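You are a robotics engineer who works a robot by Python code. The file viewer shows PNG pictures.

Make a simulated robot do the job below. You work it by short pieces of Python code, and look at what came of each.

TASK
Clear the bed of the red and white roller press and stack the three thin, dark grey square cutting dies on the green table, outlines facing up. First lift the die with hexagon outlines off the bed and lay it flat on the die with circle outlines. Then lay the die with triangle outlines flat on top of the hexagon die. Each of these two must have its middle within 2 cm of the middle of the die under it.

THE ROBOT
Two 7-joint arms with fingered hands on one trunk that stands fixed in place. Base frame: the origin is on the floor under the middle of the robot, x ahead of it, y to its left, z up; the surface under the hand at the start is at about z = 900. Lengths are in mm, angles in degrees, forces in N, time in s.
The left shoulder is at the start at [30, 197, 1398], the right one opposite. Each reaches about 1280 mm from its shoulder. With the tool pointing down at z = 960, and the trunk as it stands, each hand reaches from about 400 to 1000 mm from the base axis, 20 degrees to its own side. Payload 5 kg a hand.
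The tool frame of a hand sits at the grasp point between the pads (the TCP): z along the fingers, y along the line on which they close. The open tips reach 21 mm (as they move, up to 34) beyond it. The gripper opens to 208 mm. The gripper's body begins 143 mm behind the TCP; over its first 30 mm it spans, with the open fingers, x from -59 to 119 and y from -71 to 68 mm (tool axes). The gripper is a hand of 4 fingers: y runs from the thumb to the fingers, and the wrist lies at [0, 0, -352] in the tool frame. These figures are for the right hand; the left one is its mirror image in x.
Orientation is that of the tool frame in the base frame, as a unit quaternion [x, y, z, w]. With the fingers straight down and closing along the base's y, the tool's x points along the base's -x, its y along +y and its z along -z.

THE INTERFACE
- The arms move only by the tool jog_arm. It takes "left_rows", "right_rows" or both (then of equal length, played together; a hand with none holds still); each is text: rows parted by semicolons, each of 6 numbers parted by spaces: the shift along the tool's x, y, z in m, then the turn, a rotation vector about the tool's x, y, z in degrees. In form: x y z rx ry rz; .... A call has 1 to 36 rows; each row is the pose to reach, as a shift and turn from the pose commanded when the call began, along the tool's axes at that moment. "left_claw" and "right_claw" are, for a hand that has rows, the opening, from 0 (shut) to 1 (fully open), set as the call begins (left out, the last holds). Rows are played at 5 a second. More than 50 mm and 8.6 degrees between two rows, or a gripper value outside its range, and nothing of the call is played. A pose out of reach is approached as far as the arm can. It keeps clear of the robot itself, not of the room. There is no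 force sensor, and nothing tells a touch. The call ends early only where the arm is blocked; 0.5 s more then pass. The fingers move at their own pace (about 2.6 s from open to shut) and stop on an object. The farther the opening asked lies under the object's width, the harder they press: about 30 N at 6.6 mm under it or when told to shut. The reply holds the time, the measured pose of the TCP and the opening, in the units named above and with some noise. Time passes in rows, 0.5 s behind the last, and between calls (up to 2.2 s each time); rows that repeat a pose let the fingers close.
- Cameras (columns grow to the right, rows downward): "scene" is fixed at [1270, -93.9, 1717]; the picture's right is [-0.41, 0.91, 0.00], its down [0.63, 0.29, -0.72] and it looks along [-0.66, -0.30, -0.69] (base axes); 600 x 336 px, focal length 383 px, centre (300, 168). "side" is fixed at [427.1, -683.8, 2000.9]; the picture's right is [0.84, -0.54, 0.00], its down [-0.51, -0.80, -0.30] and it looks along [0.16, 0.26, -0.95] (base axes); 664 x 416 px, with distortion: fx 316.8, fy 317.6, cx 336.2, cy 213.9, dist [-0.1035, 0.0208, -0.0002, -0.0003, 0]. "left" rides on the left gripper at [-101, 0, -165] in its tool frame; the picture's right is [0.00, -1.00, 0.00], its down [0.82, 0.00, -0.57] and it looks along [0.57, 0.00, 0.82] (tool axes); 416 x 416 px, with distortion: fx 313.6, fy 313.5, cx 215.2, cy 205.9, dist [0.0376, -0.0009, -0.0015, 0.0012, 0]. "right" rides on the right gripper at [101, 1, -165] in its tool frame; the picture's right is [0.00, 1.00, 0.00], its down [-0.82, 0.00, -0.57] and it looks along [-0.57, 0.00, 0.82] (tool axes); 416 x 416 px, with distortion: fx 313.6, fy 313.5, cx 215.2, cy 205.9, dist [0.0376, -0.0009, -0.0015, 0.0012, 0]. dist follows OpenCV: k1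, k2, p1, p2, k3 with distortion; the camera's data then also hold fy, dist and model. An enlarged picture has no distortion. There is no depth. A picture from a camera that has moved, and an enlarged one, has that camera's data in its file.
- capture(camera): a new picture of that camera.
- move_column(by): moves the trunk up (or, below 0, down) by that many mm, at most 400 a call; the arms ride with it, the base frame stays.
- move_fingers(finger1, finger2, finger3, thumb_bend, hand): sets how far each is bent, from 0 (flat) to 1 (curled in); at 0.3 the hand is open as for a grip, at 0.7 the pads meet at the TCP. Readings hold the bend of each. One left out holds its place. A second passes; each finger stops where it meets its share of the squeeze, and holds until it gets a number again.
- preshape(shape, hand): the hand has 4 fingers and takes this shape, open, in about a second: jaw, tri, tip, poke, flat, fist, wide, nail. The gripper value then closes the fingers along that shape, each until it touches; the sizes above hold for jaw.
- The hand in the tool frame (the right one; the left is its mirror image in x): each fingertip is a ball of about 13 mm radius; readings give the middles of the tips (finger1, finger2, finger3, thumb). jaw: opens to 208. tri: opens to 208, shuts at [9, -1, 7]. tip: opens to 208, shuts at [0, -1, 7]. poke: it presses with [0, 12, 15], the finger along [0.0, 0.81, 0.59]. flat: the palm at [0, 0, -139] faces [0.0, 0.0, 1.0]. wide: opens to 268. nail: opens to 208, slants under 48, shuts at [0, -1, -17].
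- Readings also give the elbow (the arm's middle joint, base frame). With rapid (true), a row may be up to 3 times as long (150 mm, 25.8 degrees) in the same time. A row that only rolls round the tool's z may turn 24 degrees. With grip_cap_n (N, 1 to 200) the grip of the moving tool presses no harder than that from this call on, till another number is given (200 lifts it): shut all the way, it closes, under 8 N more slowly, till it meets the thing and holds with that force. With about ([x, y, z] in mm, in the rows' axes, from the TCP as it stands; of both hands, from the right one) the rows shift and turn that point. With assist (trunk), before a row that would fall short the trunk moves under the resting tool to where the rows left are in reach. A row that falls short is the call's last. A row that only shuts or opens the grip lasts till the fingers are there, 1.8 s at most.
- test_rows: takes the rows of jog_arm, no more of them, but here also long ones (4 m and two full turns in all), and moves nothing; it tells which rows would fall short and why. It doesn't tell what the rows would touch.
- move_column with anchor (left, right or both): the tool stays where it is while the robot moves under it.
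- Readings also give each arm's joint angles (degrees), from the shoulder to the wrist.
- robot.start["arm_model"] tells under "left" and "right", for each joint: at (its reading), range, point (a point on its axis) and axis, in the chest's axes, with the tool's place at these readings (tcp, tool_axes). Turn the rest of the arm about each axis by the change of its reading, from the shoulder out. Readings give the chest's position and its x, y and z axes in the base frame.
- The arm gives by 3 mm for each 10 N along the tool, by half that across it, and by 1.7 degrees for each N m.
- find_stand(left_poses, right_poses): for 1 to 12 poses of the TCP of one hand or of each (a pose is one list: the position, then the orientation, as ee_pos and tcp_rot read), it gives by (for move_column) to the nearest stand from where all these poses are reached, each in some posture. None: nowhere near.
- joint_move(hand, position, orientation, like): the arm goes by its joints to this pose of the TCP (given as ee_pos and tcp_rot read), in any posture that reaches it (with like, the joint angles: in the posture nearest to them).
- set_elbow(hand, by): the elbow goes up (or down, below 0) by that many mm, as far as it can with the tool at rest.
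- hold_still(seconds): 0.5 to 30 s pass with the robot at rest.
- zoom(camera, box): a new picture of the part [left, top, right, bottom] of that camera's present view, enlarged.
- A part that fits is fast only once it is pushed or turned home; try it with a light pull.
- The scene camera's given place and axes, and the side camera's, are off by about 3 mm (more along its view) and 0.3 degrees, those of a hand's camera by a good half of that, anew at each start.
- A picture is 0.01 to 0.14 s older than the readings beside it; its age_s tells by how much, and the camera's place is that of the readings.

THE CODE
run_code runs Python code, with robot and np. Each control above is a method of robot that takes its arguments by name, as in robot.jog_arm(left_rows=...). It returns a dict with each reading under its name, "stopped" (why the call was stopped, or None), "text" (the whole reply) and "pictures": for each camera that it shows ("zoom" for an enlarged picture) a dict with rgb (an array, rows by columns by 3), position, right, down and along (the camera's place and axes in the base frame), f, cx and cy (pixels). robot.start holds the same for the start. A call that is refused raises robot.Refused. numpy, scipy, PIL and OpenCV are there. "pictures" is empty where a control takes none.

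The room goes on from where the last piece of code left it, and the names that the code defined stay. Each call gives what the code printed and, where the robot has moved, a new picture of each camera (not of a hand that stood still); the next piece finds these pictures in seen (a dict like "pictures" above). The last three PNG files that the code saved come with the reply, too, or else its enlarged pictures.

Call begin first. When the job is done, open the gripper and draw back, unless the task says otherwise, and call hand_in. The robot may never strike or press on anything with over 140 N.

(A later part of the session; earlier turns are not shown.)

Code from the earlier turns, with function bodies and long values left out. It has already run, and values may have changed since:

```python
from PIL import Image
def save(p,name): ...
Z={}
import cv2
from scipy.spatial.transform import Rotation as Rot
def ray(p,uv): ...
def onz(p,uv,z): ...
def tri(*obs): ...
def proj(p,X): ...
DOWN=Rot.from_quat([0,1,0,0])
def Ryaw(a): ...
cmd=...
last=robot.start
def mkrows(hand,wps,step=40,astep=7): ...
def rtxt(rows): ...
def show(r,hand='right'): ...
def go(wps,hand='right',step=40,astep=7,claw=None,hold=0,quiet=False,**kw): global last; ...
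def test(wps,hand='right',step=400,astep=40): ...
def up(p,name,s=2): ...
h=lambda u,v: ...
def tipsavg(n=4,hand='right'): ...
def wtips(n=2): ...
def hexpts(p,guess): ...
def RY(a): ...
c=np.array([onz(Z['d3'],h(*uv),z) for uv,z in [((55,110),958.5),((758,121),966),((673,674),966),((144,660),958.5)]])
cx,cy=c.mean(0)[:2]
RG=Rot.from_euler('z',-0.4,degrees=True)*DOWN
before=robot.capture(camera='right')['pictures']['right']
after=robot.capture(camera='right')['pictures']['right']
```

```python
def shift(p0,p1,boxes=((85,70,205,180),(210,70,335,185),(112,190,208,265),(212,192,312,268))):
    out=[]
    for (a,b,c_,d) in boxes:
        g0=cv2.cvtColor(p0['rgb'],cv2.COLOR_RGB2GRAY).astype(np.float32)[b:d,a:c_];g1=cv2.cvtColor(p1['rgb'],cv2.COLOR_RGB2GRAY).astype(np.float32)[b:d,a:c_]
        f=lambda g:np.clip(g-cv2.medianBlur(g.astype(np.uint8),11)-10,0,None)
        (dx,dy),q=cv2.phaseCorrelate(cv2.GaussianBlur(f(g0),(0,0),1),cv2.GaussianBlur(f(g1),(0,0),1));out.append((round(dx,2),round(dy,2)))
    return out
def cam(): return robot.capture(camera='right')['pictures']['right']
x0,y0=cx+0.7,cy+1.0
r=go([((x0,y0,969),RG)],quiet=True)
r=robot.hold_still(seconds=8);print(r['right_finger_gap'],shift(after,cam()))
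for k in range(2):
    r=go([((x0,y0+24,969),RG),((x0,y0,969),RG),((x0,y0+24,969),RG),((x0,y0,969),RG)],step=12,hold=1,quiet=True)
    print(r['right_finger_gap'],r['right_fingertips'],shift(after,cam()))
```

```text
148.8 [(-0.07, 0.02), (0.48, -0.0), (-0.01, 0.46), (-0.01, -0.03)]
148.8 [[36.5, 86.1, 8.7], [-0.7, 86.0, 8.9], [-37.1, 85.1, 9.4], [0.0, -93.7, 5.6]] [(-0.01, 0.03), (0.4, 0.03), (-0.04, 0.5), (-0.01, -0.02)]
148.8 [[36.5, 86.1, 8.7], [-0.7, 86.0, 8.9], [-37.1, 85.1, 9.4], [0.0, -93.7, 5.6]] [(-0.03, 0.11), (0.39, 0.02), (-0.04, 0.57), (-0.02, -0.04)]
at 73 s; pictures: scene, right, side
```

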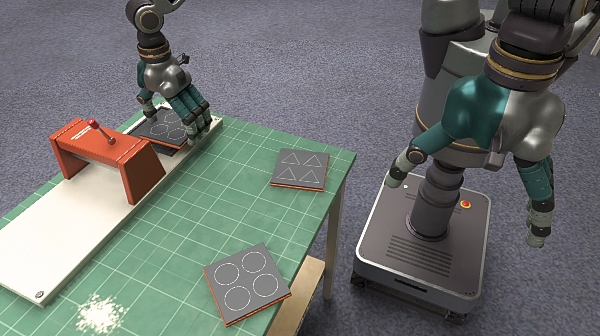

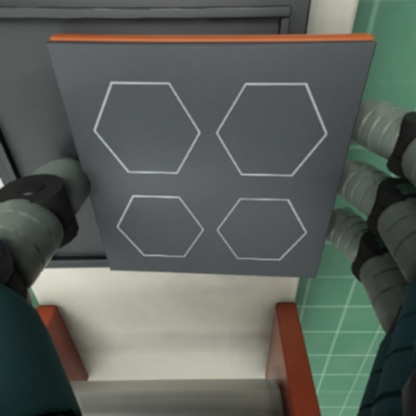

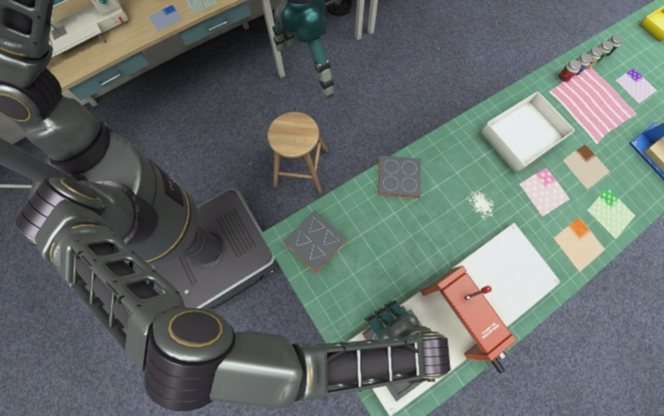

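```python
def smooth(p1,R1=None,vmax=8,hand='right',hold=1,**kw):
    # cosine-eased straight move, at most about vmax mm a row
    p0,R0=cmd[hand];p1=np.array(p1,float);R1=R0 if R1 is None else R1
    rv=(R0.inv()*R1).as_rotvec()
    n=int(np.clip(np.ceil(max(np.linalg.norm(p1-p0)/vmax,np.degrees(np.linalg.norm(rv))/2.5)*1.57),2,36-hold))
    s=(1-np.cos(np.pi*np.arange(1,n+1)/n))/2
    return go([(p0+(p1-p0)*t,R0*Rot.from_rotvec(rv*t)) for t in s],hand=hand,step=49,astep=8.5,hold=hold,**kw)
def held(ref):
    p=cam();s=shift(ref,p);g=last['right_finger_gap'];print('  gap',g,s);return g>146
smooth((x0,y0,978),vmax=4,quiet=True)
ok=held(after)
if ok: smooth((x0+3,-760,978),quiet=True);ok=held(after)
if ok: smooth((x0+15,-655,978),quiet=True);ok=held(after)
if ok: smooth((x0+30,-650,948),vmax=6);ok=held(after)
Z['h1']=robot.zoom(camera='right',box=[35,10,385,360])['pictures']['zoom'];up(Z['h1'],'a.png')
```

```text
gap 148.8 [(-0.03, 0.09), (0.42, 0.03), (-0.06, 0.59), (-0.0, -0.02)]
  gap 148.9 [(-0.4, 0.23), (-0.01, 0.09), (-0.27, 0.47), (-0.27, 0.12)]
  gap 148.9 [(-0.44, 0.23), (0.03, 0.05), (-0.3, 0.38), (-0.29, 0.13)]
t 84.4 stopped None pos [573.2, -649.3, 949.0] err [-0.   0.7  1. ] rerr [ 0.   0.1 -0.2] gap 148.9
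  bend [0.42, 0.42, 0.42, 0.42] tips [[36.5, 86.1, 8.7], [-0.7, 86.0, 8.9], [-37.1, 85.1, 9.4], [-0.1, -95.1, 5.9]] q [55.8, 43.0, 23.0, 91.2, -46.9, 44.2, -96.4] chest z 1395.2
  gap 148.9 [(-0.36, 0.22), (-0.01, 0.04), (-0.28, 0.47), (-0.31, 0.09)]
at 84 s; pictures: scene, right, side, a.png
```

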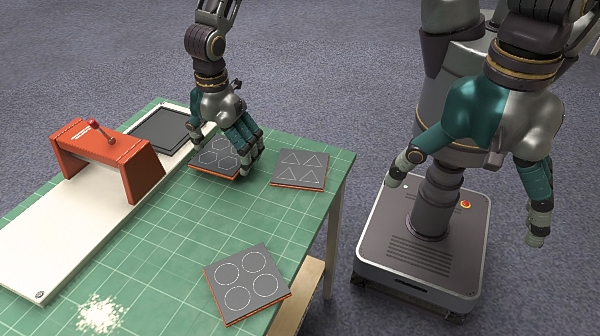

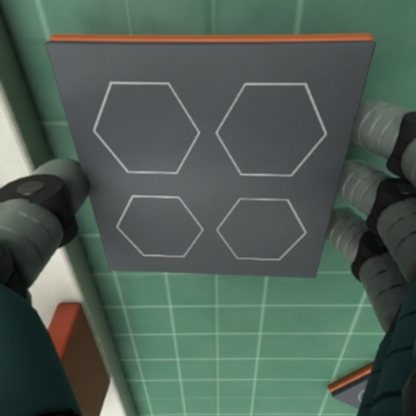

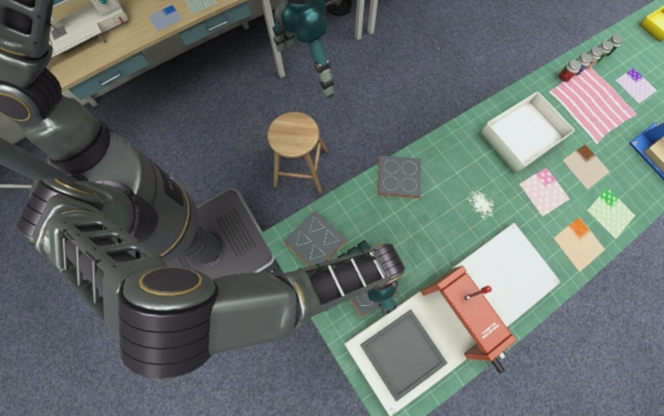

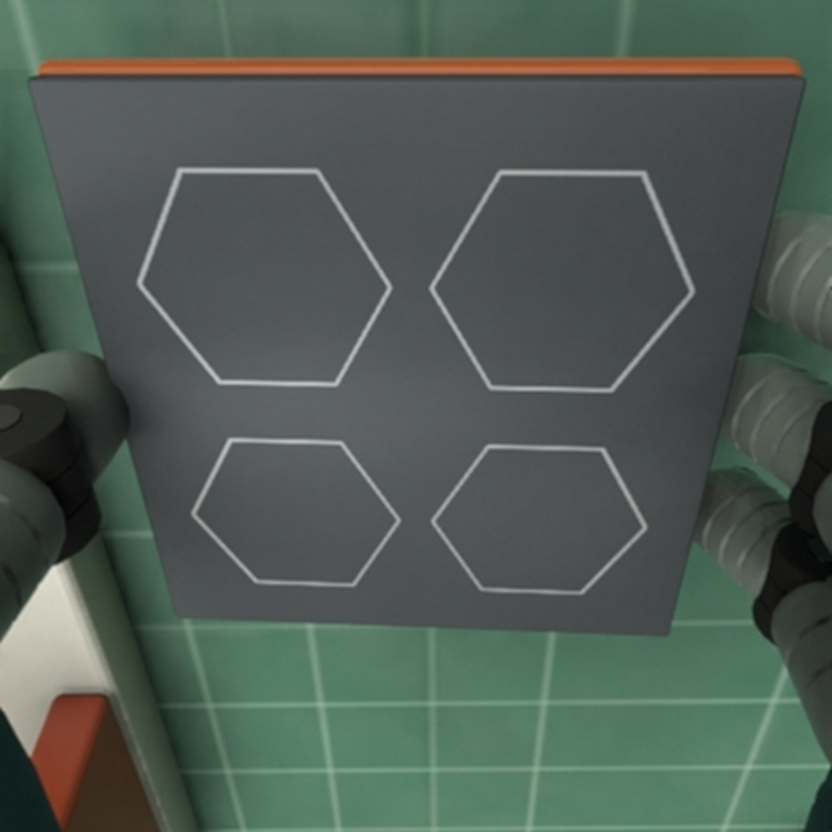

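```python
from scipy.optimize import least_squares
def fitsq(p,uvs,P0,R0,half=77.9):
    M=np.array([[-1,-1,0],[-1,1,0],[1,1,0],[1,-1,0]])*half
    def f(x): return np.concatenate([proj(p,x[:3]+(Rot.from_rotvec(x[3:])*R0).apply(m))-np.array(uv) for m,uv in zip(M,uvs)])
    s=least_squares(f,np.r_[P0,0,0,0]);return s.x[:3],Rot.from_rotvec(s.x[3:])*R0,s.fun
Pd,Rd,res=fitsq(Z['h1'],[h(*u) for u in [(29,78),(805,79),(669,635),(177,616)]],(573,-652,947),Rot.identity())
print(Pd,Rd.as_euler('xyz',degrees=True),res)
T,P,Q,G=tipsavg(2)
d_t=Q.inv().apply(Pd-P);Rd_t=Q.inv()*Rd;print('die top centre in tool',d_t)
def tool_for(Ptop,yaw):
    R=Rot.from_euler('z',yaw,degrees=True)*Rd_t.inv();return np.array(Ptop,float)-R.apply(d_t),R
p,R=tool_for((690,-600,944),20);print(p,(R*DOWN.inv()).as_euler('xyz',degrees=True))
smooth(p,R,quiet=True);ok=held(after)
if ok:
    p,R=tool_for((899-0.613*200,-394-0.79*200,946),52.2);smooth(p,R,hold=2);ok=held(after)
```

```text
[ 572.3 -654.6  948.1] [ 3.3 -0.3 -0.4] [ 0.1  0.1  0.1 -0.3 -0.6  0.1  0.3  0.2]
die top centre in tool [ 0.8 -5.1  1.1]
[ 689.  -594.9  944.8] [-3.3  0.3 19.8]
  gap 148.9 [(-0.41, 0.24), (0.0, 0.04), (-0.27, 0.48), (-0.3, 0.1)]
t 95.9 stopped None pos [772.5, -547.0, 949.5] err [-0.3  1.2  2.7] rerr [-0.3  0.2  0.1] gap 148.9
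  bend [0.42, 0.42, 0.42, 0.42] tips [[36.5, 86.1, 8.7], [-0.7, 86.0, 8.9], [-37.1, 85.1, 9.4], [-0.1, -95.1, 5.9]] q [42.0, 57.8, 30.6, 70.9, -57.1, 56.0, -135.8] chest z 1394.8
  gap 148.9 [(-0.4, 0.33), (0.0, 0.03), (-0.26, 0.45), (-0.29, 0.1)]
at 96 s; pictures: scene, right, side
```

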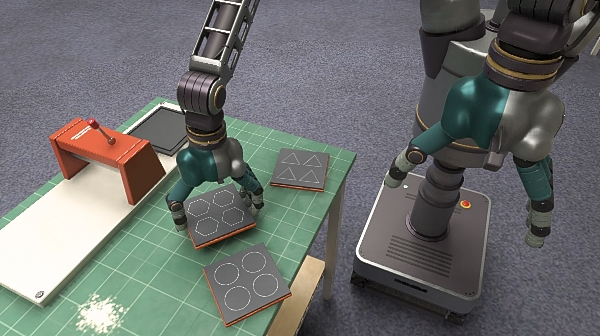

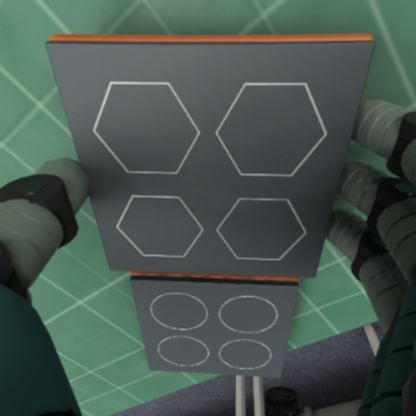

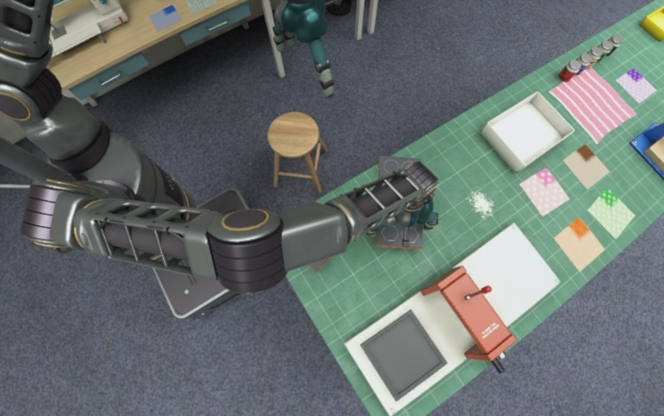

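```python
Z['c1']=robot.zoom(camera='right',box=[120,230,306,416])['pictures']['zoom'];up(Z['c1'],'a.png')
Z['c2']=robot.zoom(camera='scene',box=[170,176,310,332])['pictures']['zoom'];up(Z['c2'],'b.png',3)
```

```text
at 96 s; pictures: a.png, b.png
```

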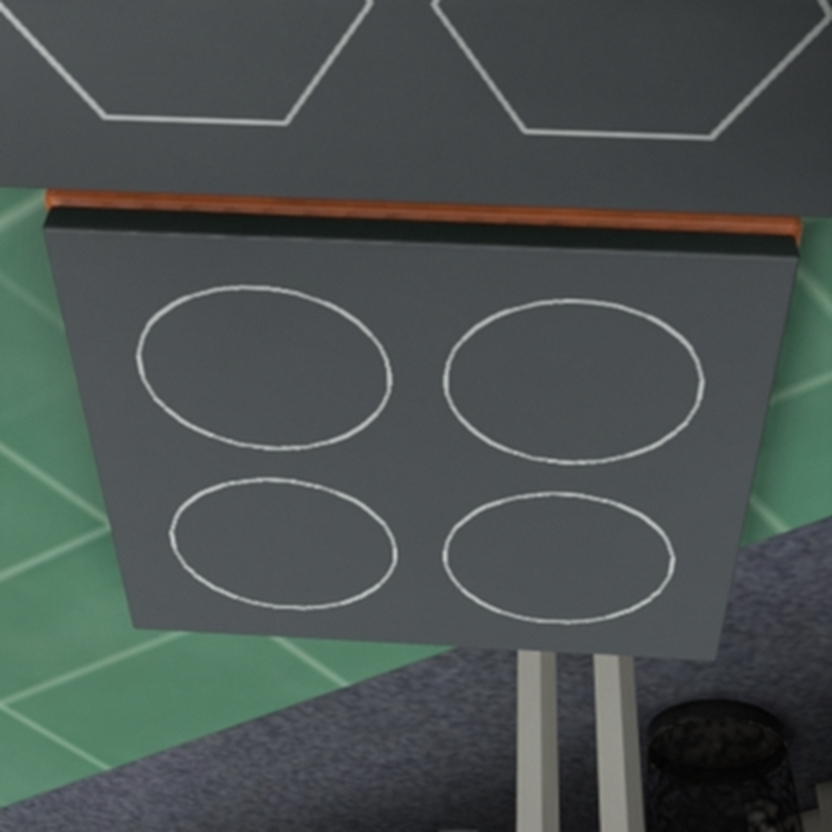

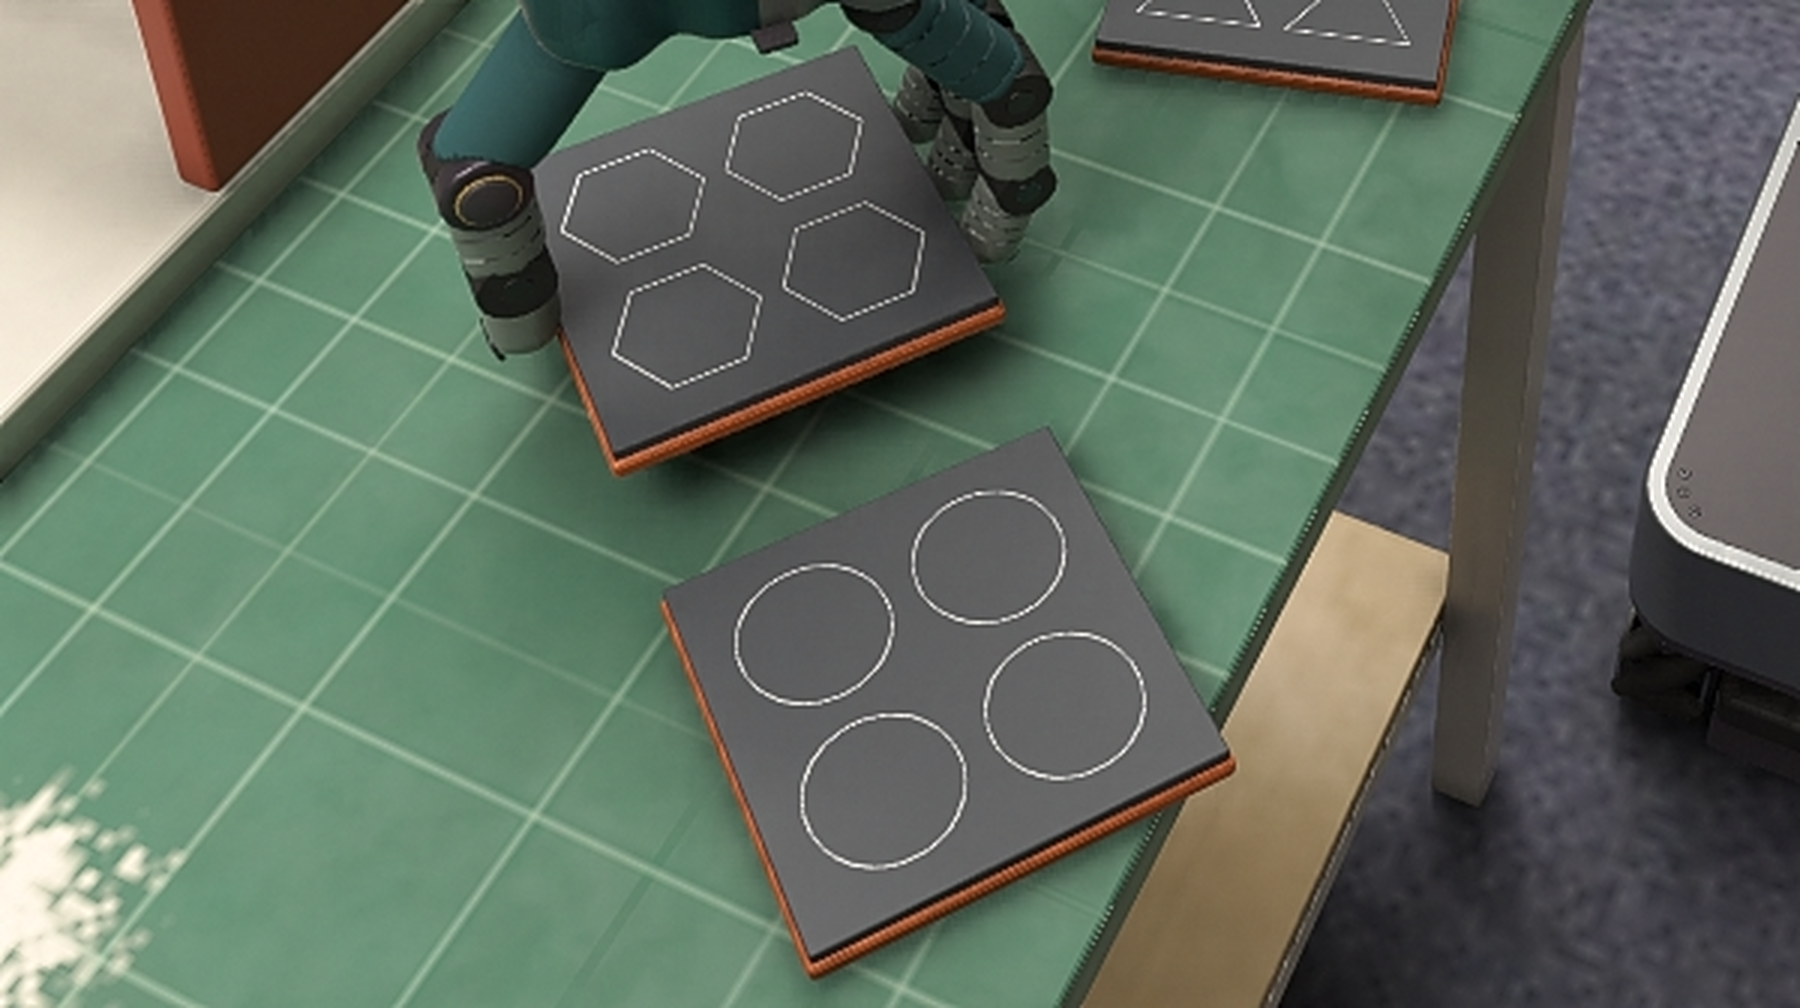

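```python
Pc,Rc,res=fitsq(Z['c1'],[h(*u) for u in [(44,229),(797,256),(716,660),(134,627)]],(899,-394,916),Rot.from_euler('z',52,degrees=True))
print(Pc,Rc.as_euler('xyz',degrees=True),res)
cc=np.array([onz(Z['c1'],h(*u),916.5) for u in [(44,229),(797,256),(716,660),(134,627)]]);print(cc,cc.mean(0))
t3=lambda u,v:(u/3-1/3,v/3-1/3)
cs=np.array([onz(Z['c2'],t3(*u),916) for u in [(665,590),(1047,427),(1229,752),(813,958)]]);print(cs,cs.mean(0))
hs=np.array([onz(Z['c2'],t3(*u),948) for u in [(856,46),(998,298),(616,456)]]);print(hs,(hs[0]+hs[2])/2)
T,P,Q,G=tipsavg(2);print('held die by FK',P+Q.apply(d_t),(Q*Rd_t).as_euler('xyz',degrees=True))
```

```text
[ 900.4 -391.6  915.9] [-0.2 -0.4 52.2] [-0.3 -0.6  0.2  0.4 -0.4 -0.4  0.6  0.6]
[[ 913.5 -501.1  916.5]
 [ 790.4 -407.2  916.5]
 [ 886.2 -282.4  916.5]
 [1009.7 -378.2  916.5]] [ 900.  -392.3  916.5]
[[ 914.3 -506.4  916. ]
 [ 792.8 -412.8  916. ]
 [ 887.  -289.9  916. ]
 [1009.1 -383.   916. ]] [ 900.8 -398.   916. ]
[[ 671.7 -568.9  948. ]
 [ 766.3 -446.3  948. ]
 [ 888.8 -539.   948. ]] [ 780.3 -553.9  948. ]
held die by FK [ 776.  -550.7  948.6] [-0.1  0.2 52.2]
at 97 s; pictures: scene, side
```

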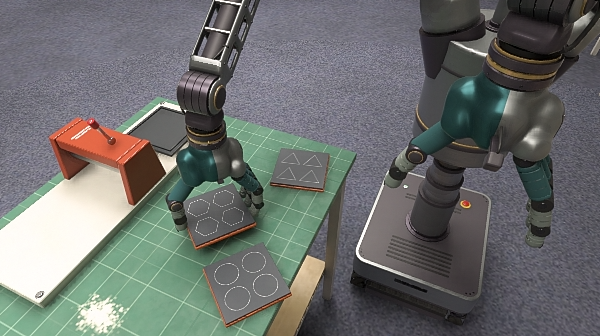

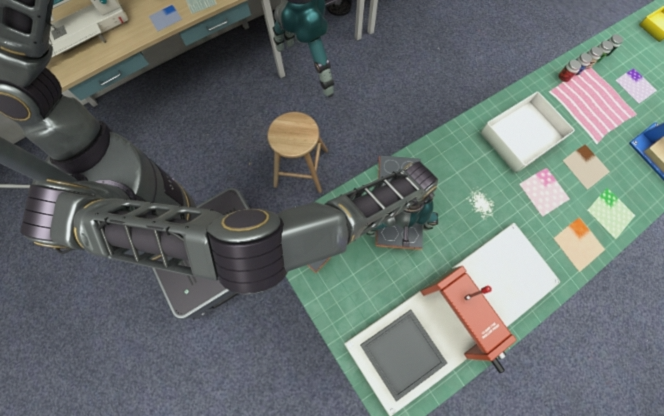

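```python
CIR=np.array([899.3,-393.0]);yb=np.array([-0.79,0.613]);xb=np.array([0.613,0.79])
tgt=CIR+2.5*yb
p,R=tool_for((tgt[0],tgt[1]-1,946),52.2);smooth(p,R,hold=2);ok=held(after)
T,P,Q,G=tipsavg(2);print('held die by FK',P+Q.apply(d_t),(Q*Rd_t).as_euler('xyz',degrees=True),tgt)
Z['c3']=robot.zoom(camera='scene',box=[170,220,330,332])['pictures']['zoom'];up(Z['c3'],'b.png',3)
```

```text
t 104.3 stopped None pos [894.5, -388.2, 948.2] err [0.8 0.5 1.4] rerr [ 0.1 -0.   0. ] gap 148.6
  bend [0.42, 0.42, 0.42, 0.41] tips [[36.5, 86.1, 8.7], [-0.7, 86.0, 8.9], [-37.1, 85.1, 9.4], [-0.1, -95.1, 5.9]] q [25.0, 69.5, 29.0, 52.3, -55.3, 63.7, -131.2] chest z 1395.3
  gap 148.6 [(-0.47, 0.29), (-0.08, 0.05), (-0.36, 0.44), (-0.33, 0.13)]
held die by FK [ 898.1 -391.9  947.5] [ 0.  -0.1 52.2] [ 897.3 -391.5]
at 105 s; pictures: scene, right, side, b.png
```

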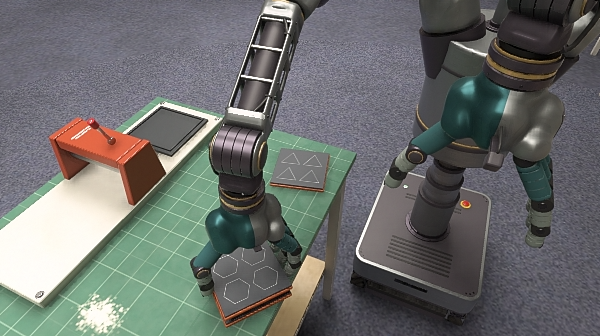

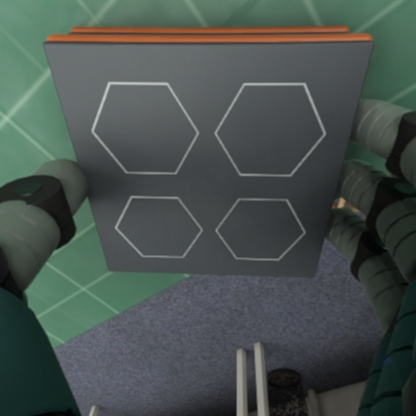

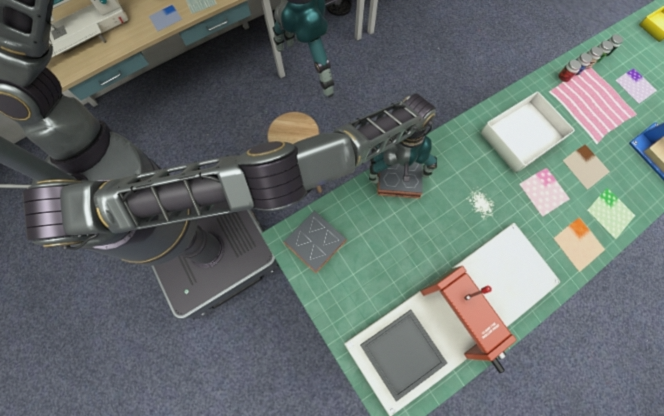

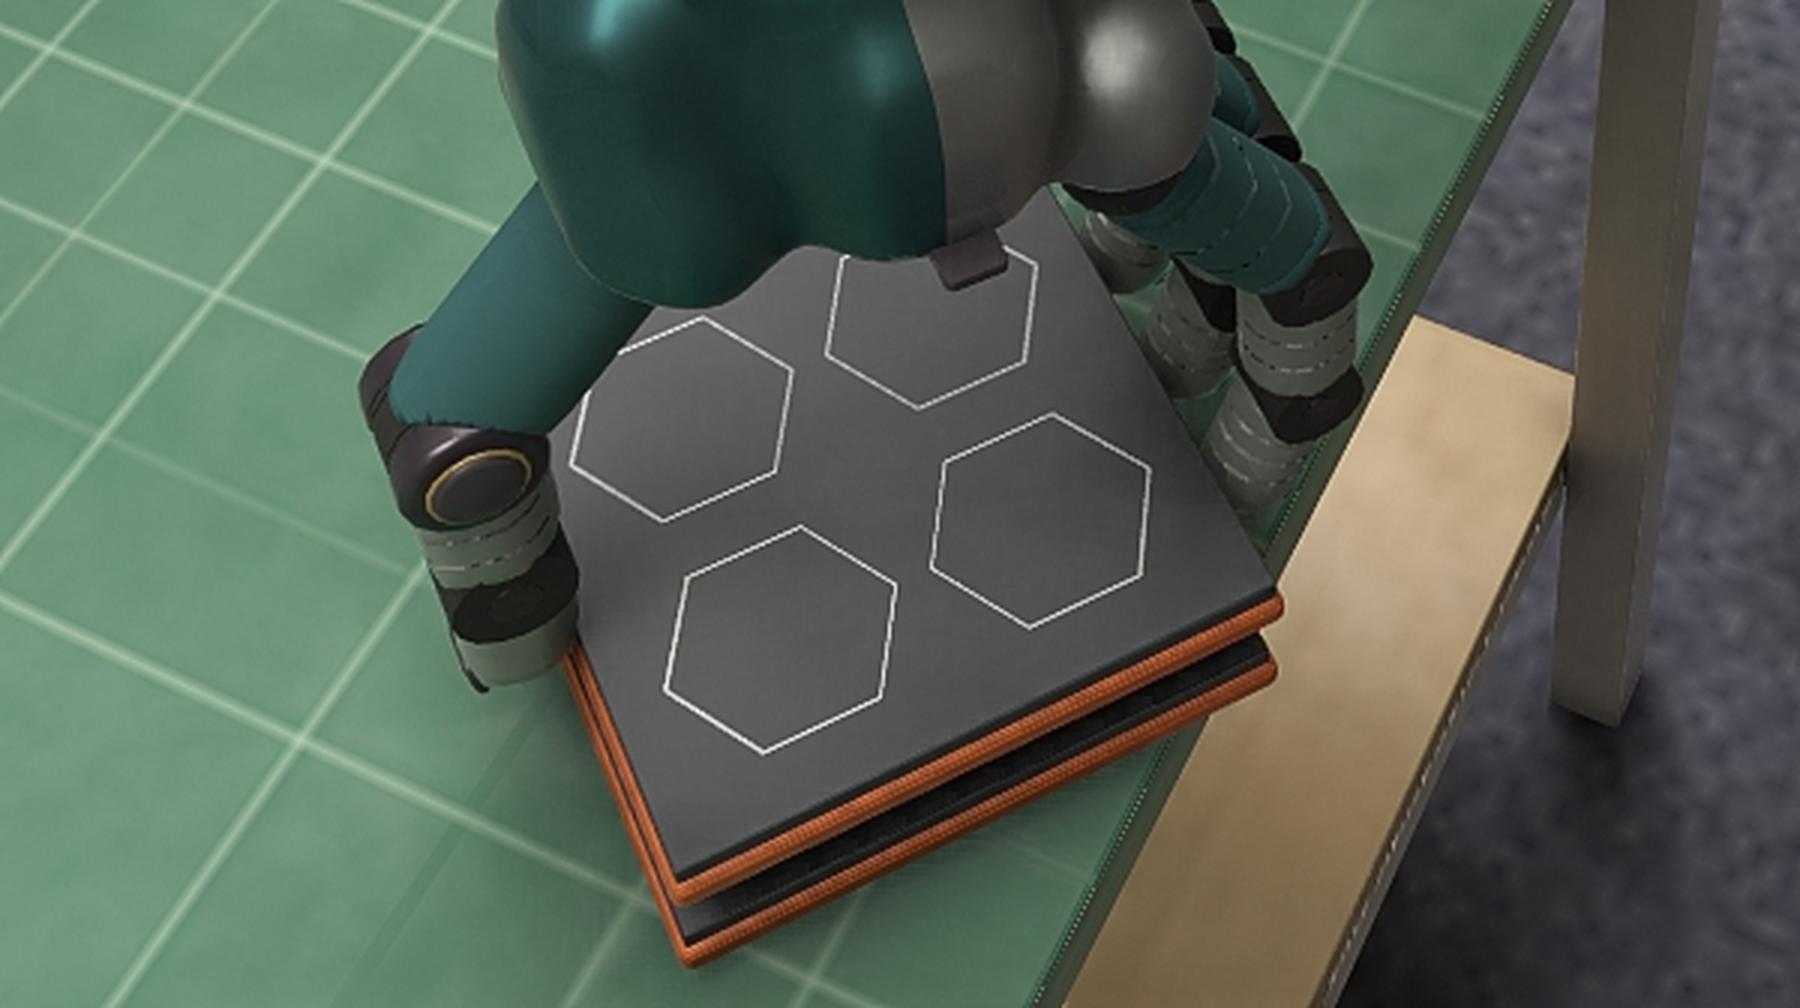

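```python
a=np.array([onz(Z['c3'],t3(*u),947.5) for u in [(1276,585),(677,872)]]);b=np.array([onz(Z['c3'],t3(*u),916) for u in [(1270,648),(686,932)]])
print(a,b,'offset along xb,yb',(a-b)[:,:2]@xb,(a-b)[:,:2]@yb)
for z in (935,932,930.3):
    p,R=tool_for((tgt[0],tgt[1]-1,z),52.2);smooth(p,R,vmax=3,quiet=True)
    T,P,Q,G=tipsavg(2);print(z,'die',P+Q.apply(d_t),(Q*Rd_t).as_euler('xyz',degrees=True),'err',P-p,G)
held(after)
Z['c3']=robot.zoom(camera='scene',box=[170,220,330,332])['pictures']['zoom'];up(Z['c3'],'b.png',3)
```

```text
[[ 885.5 -287.9  947.5]
 [1007.3 -382.3  947.5]] [[ 886.  -289.8  916. ]
 [1008.1 -384.3  916. ]] offset along xb,yb [1.2 1.1] [1.6 1.8]
935 die [ 897.3 -391.9  935.6] [ 0.  -0.1 52.2] err [-0.   0.6  0.6] 147.6
932 die [ 897.6 -393.2  931.8] [ 0.  -0.1 52.2] err [ 0.3 -0.7 -0.2] 147.4
930.3 die [ 896.3 -391.6  932.4] [ 0.  -0.1 52.2] err [-1.   0.9  2.1] 147.4
  gap 147.4 [(-2.02, 0.7), (-1.17, 0.11), (-1.34, 1.16), (-1.37, 0.1)]
at 112 s; pictures: scene, right, side, b.png
```

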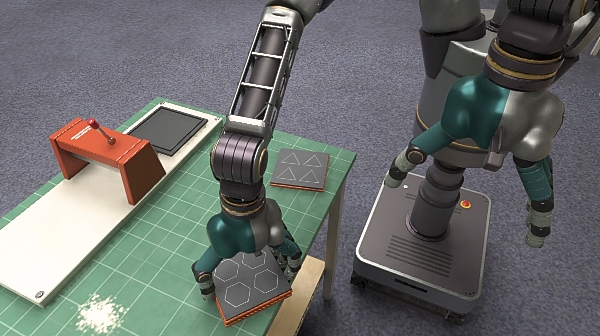

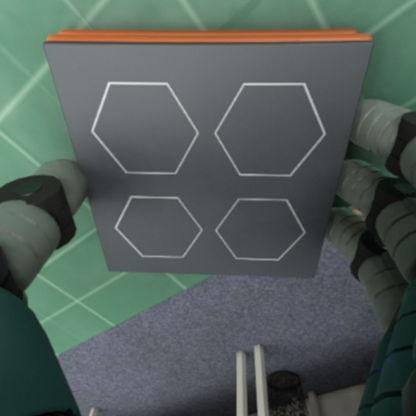

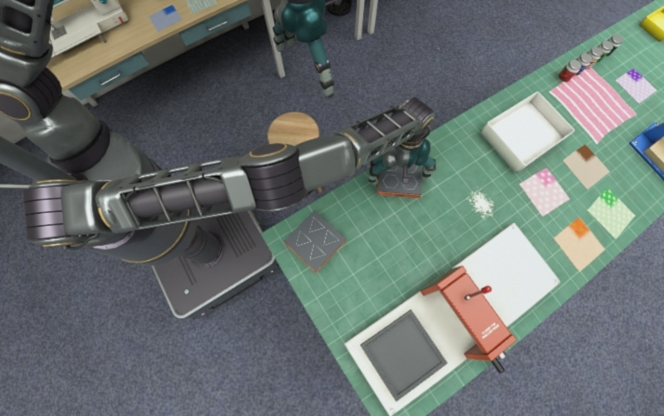

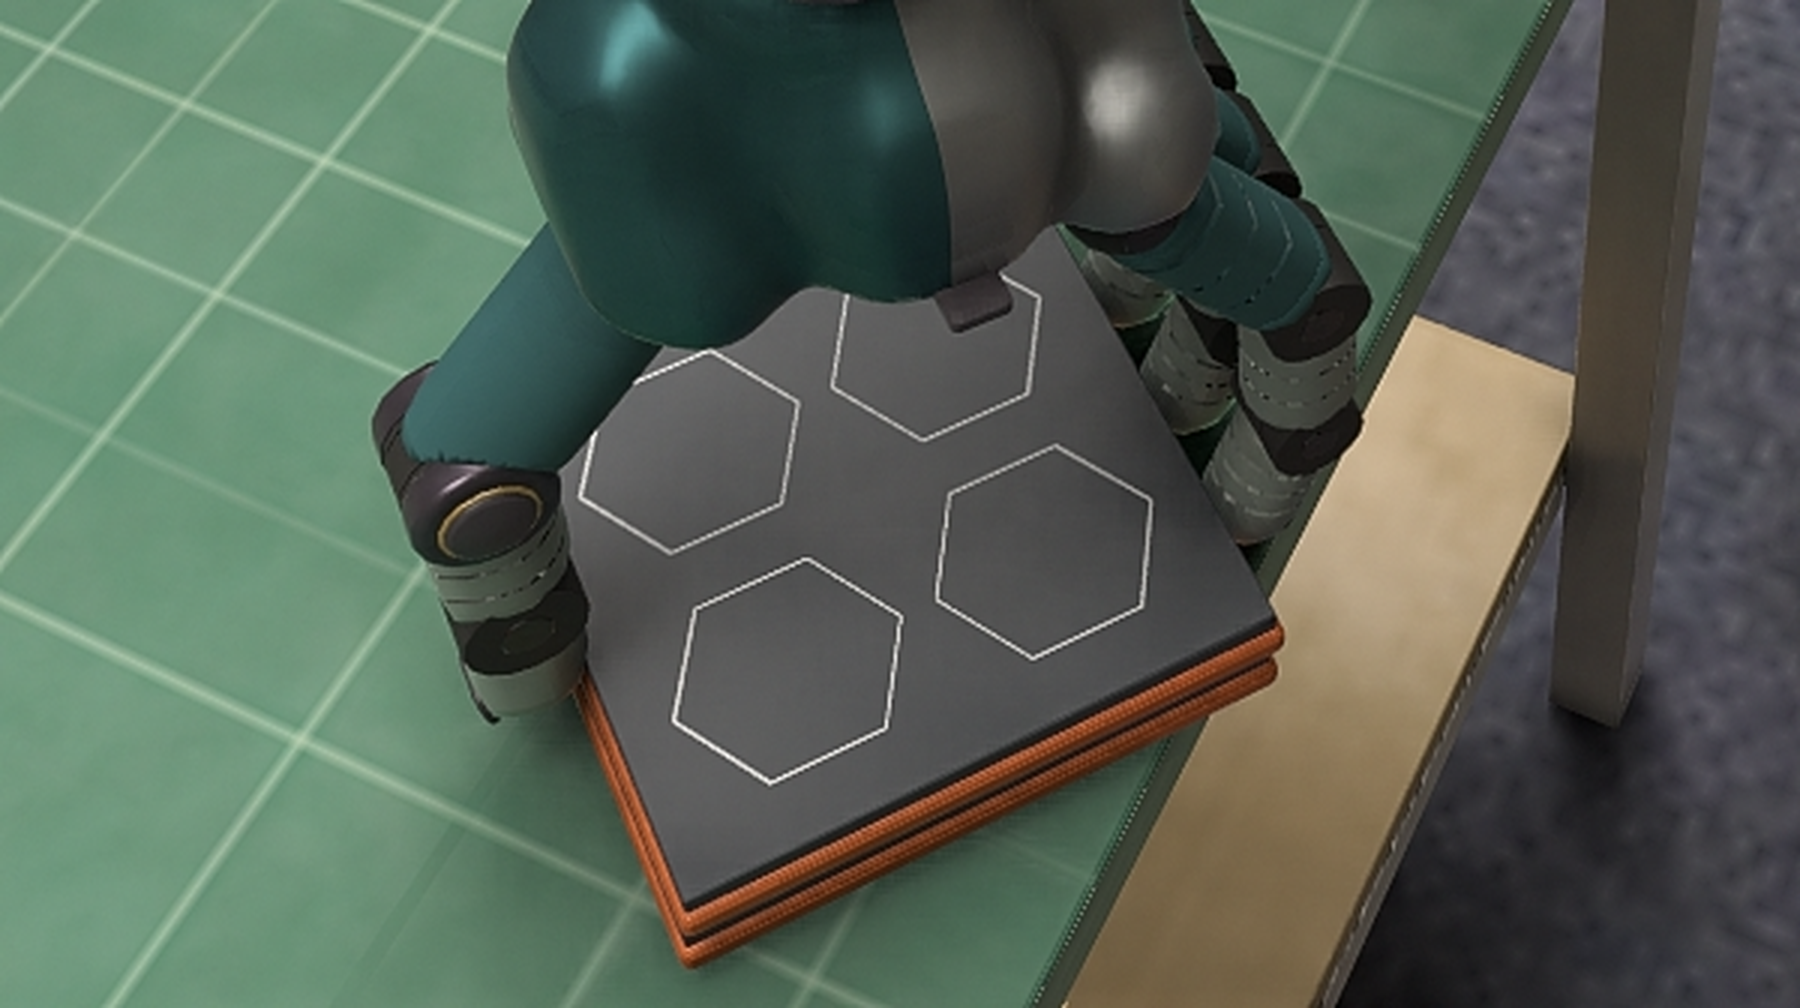

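```python
p,R=cmd['right']
r=go([(p+[0,0,0.7],R)],claw=0.88,hold=5)
r=go([(p+[0,0,20],R),(p+[0,0,90],R)],step=15,quiet=True)
Z['c4']=robot.zoom(camera='scene',box=[170,220,330,332])['pictures']['zoom'];up(Z['c4'],'b.png',2)
TRI=np.array([501,-433])
R15=Ryaw(14.8)
r=test([((700,-420,1040),Ryaw(35)),((TRI[0]-20,TRI[1]-5,1030),R15),((TRI[0],TRI[1],920),R15)])
r=go([((700,-420,1040),Ryaw(35)),((TRI[0]-20,TRI[1]-5,1030),R15)],step=30,hold=2)
```

```text
t 114.6 stopped None pos [892.5, -387.4, 933.7] err [-1.2  1.3  1.9] rerr [ 0.1 -0.   0. ] gap 183.4
  bend [0.35, 0.35, 0.35, 0.35] tips [[37.2, 103.7, 9.1], [0.4, 102.3, 8.7], [-36.7, 103.5, 9.1], [-0.3, -108.0, 5.3]] q [25.2, 70.6, 28.8, 51.8, -55.8, 62.9, -131.1] chest z 1395.6
every row is in reach
right fingertips at the last pose, as now bent (base frame): [[438.0, -341.0, 913.0], [474.0, -333.0, 913.0], [509.0, -322.0, 913.0], [527.0, -536.0, 916.0]]
t 120.2 stopped None pos [482.0, -437.9, 1032.5] err [1.  0.1 2.5] rerr [0. 0. 0.] gap 183.4
  bend [0.35, 0.35, 0.35, 0.35] tips [[37.2, 103.7, 9.1], [0.4, 102.3, 8.7], [-36.7, 103.5, 9.1], [-0.3, -108.0, 5.3]] q [47.5, 24.9, 23.9, 124.6, -53.7, 35.0, -85.4] chest z 1396.4
at 120 s; pictures: scene, right, side, b.png
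```

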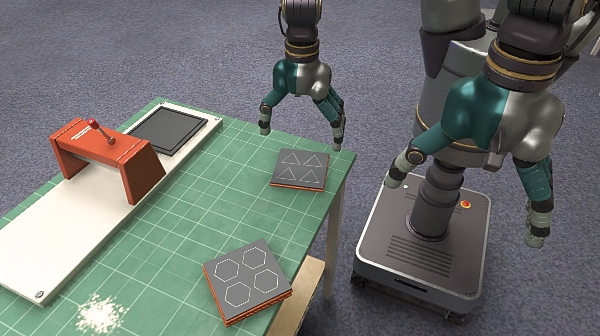

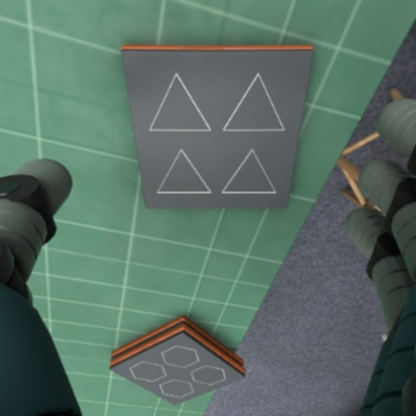

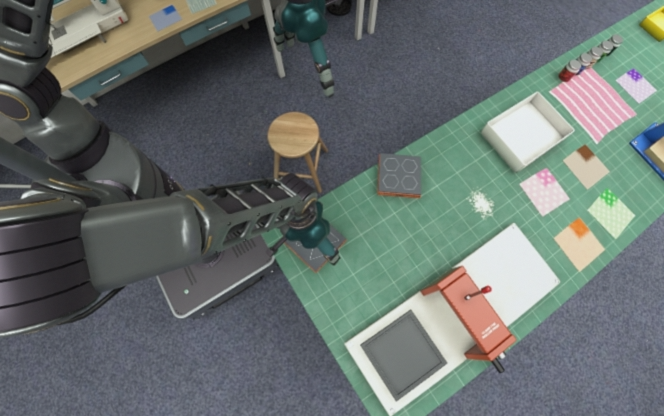

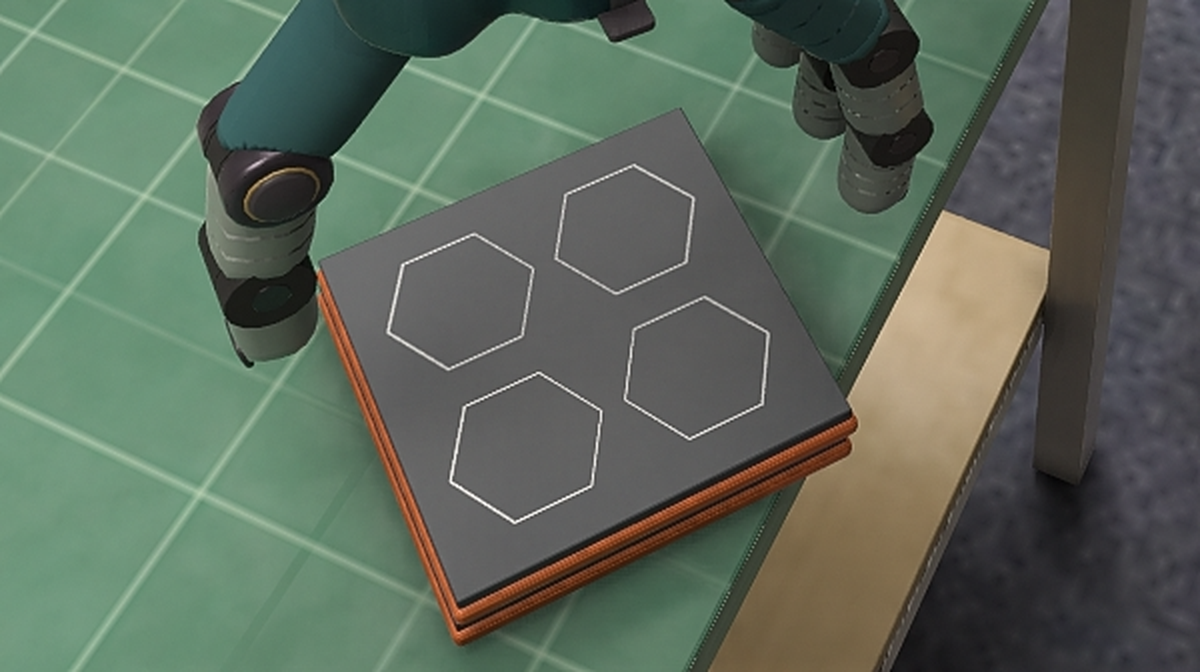

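```python
Z['t1']=robot.zoom(camera='right',box=[110,25,326,241])['pictures']['zoom'];up(Z['t1'],'a.png')
hx=np.array([onz(Z['c4'],h(*u),932) for u in [(319,262),(680,108),(852,409),(457,601)]]);print(hx,hx.mean(0),hx.mean(0)-cs.mean(0))
```

```text
[[ 913.8 -504.6  932. ]
 [ 791.1 -410.6  932. ]
 [ 884.6 -287.9  932. ]
 [1007.3 -382.4  932. ]] [ 899.2 -396.4  932. ] [-1.6  1.7 16. ]
at 120 s; pictures: a.png
```

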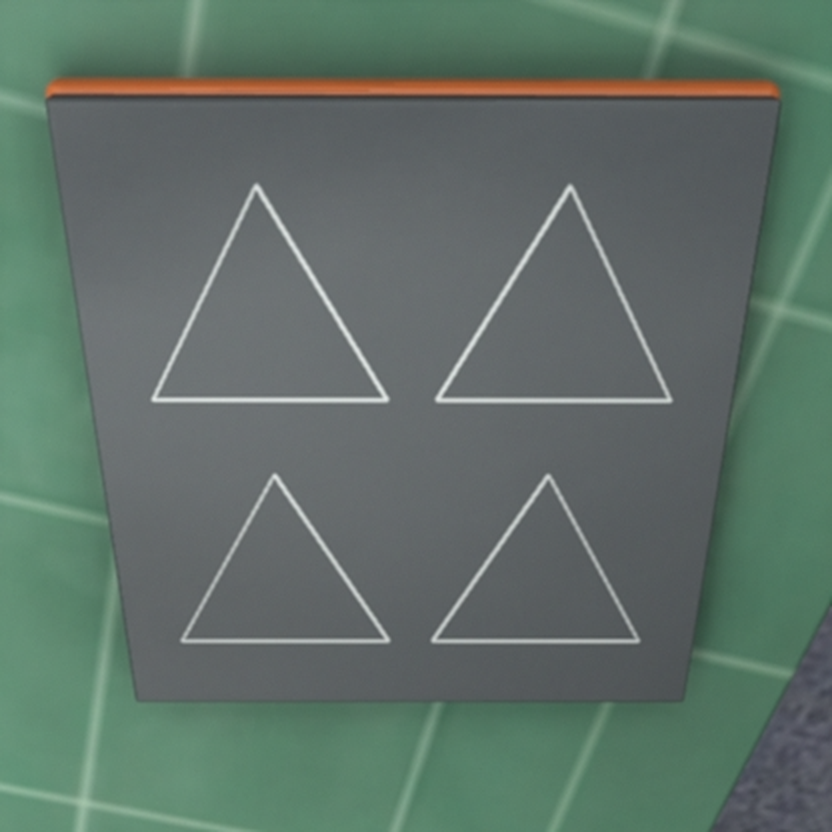

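```python
uv=[h(*u) for u in [(47,99),(780,99),(684,701),(136,701)]]
Pt,Rt_,res=fitsq(Z['t1'],uv,(501,-433,916),Rot.from_euler('z',15,degrees=True));print(Pt,Rt_.as_euler('xyz',degrees=True),res)
ct=np.array([onz(Z['t1'],u,916.5) for u in uv]);print(ct,ct.mean(0))
e=(ct[3]-ct[0])+(ct[2]-ct[1]);yawT=np.degrees(np.arctan2(e[1],e[0]));print(yawT)
RT=Ryaw(yawT);yt=np.array([-np.sin(np.radians(yawT)),np.cos(np.radians(yawT))])
gxy=ct.mean(0)[:2]+2.0*yt
r=go([((*gxy,990),RT)],claw=0.85,hold=1,step=20,quiet=True)
r=go([((*gxy,940),RT),((*gxy,928),RT)],step=12,hold=2)
W=wtips(2);print('thumb/finger offsets',(W[:,:2]-ct.mean(0)[:2])@yt)
```

```text
[ 501.8 -431.1  915. ] [-0.2 -0.6 14.4] [-0.2 -0.4 -0.1  0.2 -0.2  0.   0.5  0.2]
[[ 445.5 -525.4  916.5]
 [ 406.7 -375.9  916.5]
 [ 557.3 -336.7  916.5]
 [ 596.3 -487.5  916.5]] [ 501.4 -431.4  916.5]
14.351755521190706
t 123.4 stopped None pos [500.6, -427.3, 933.1] err [-0.3  2.1  5.1] rerr [1.2 0.6 0. ] gap 175.5
  bend [0.36, 0.36, 0.36, 0.36] tips [[36.8, 101.0, 9.1], [-0.5, 101.2, 7.2], [-37.7, 100.6, 7.6], [0.3, -103.5, 5.4]] q [43.9, 37.2, 18.1, 119.8, -64.2, 30.7, -76.2] chest z 1396.3
tcp [ 500.6 -427.2  933. ] err [-0.4  2.2  5. ] rerr [ 1.4  0.6 -0. ] gap 177.5
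[[ 439.6 -338.3  927.3]
 [ 475.6 -329.6  926.9]
 [ 511.5 -318.9  927.3]
 [ 525.8 -528.   924. ]]
thumb/finger offsets [105.5 105.  106.5 -99.6]
at 124 s; pictures: scene, right, side
```

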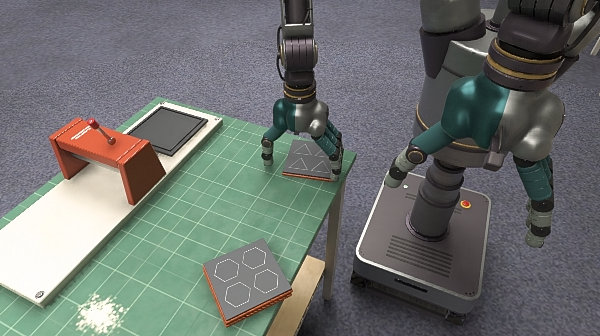

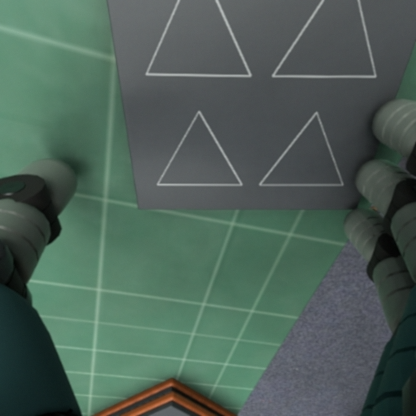

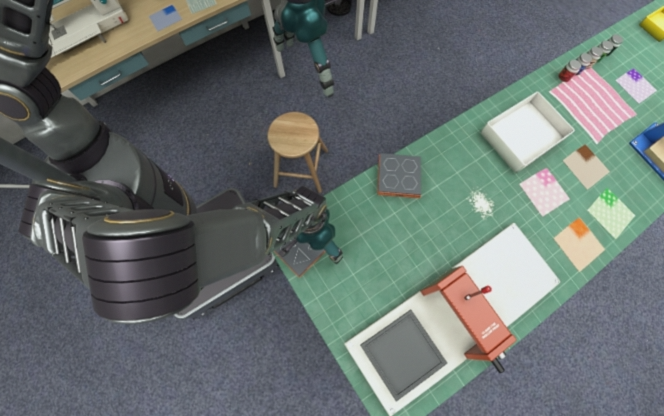

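```python
Z['m0']=robot.zoom(camera='scene',box=[245,115,365,195])['pictures']['zoom'];up(Z['m0'],'a.png')
r=go([((*gxy,945),RT),((*gxy,1000),RT),((gxy[0]-60,gxy[1],1030),RT)],step=15,hold=2)
Z['m1']=robot.zoom(camera='scene',box=[245,115,365,195])['pictures']['zoom'];up(Z['m1'],'b.png')
```

```text
t 127.4 stopped None pos [440.3, -428.5, 1032.3] err [-0.6  0.9  2.3] rerr [ 0.1  0.1 -0.1] gap 175.7
  bend [0.36, 0.36, 0.36, 0.36] tips [[37.3, 101.0, 8.1], [-0.3, 100.5, 7.7], [-36.8, 100.6, 7.8], [0.4, -104.1, 6.3]] q [48.0, 21.9, 22.3, 130.2, -55.7, 31.8, -83.2] chest z 1396.2
at 127 s; pictures: scene, right, side, a.png, b.png
```

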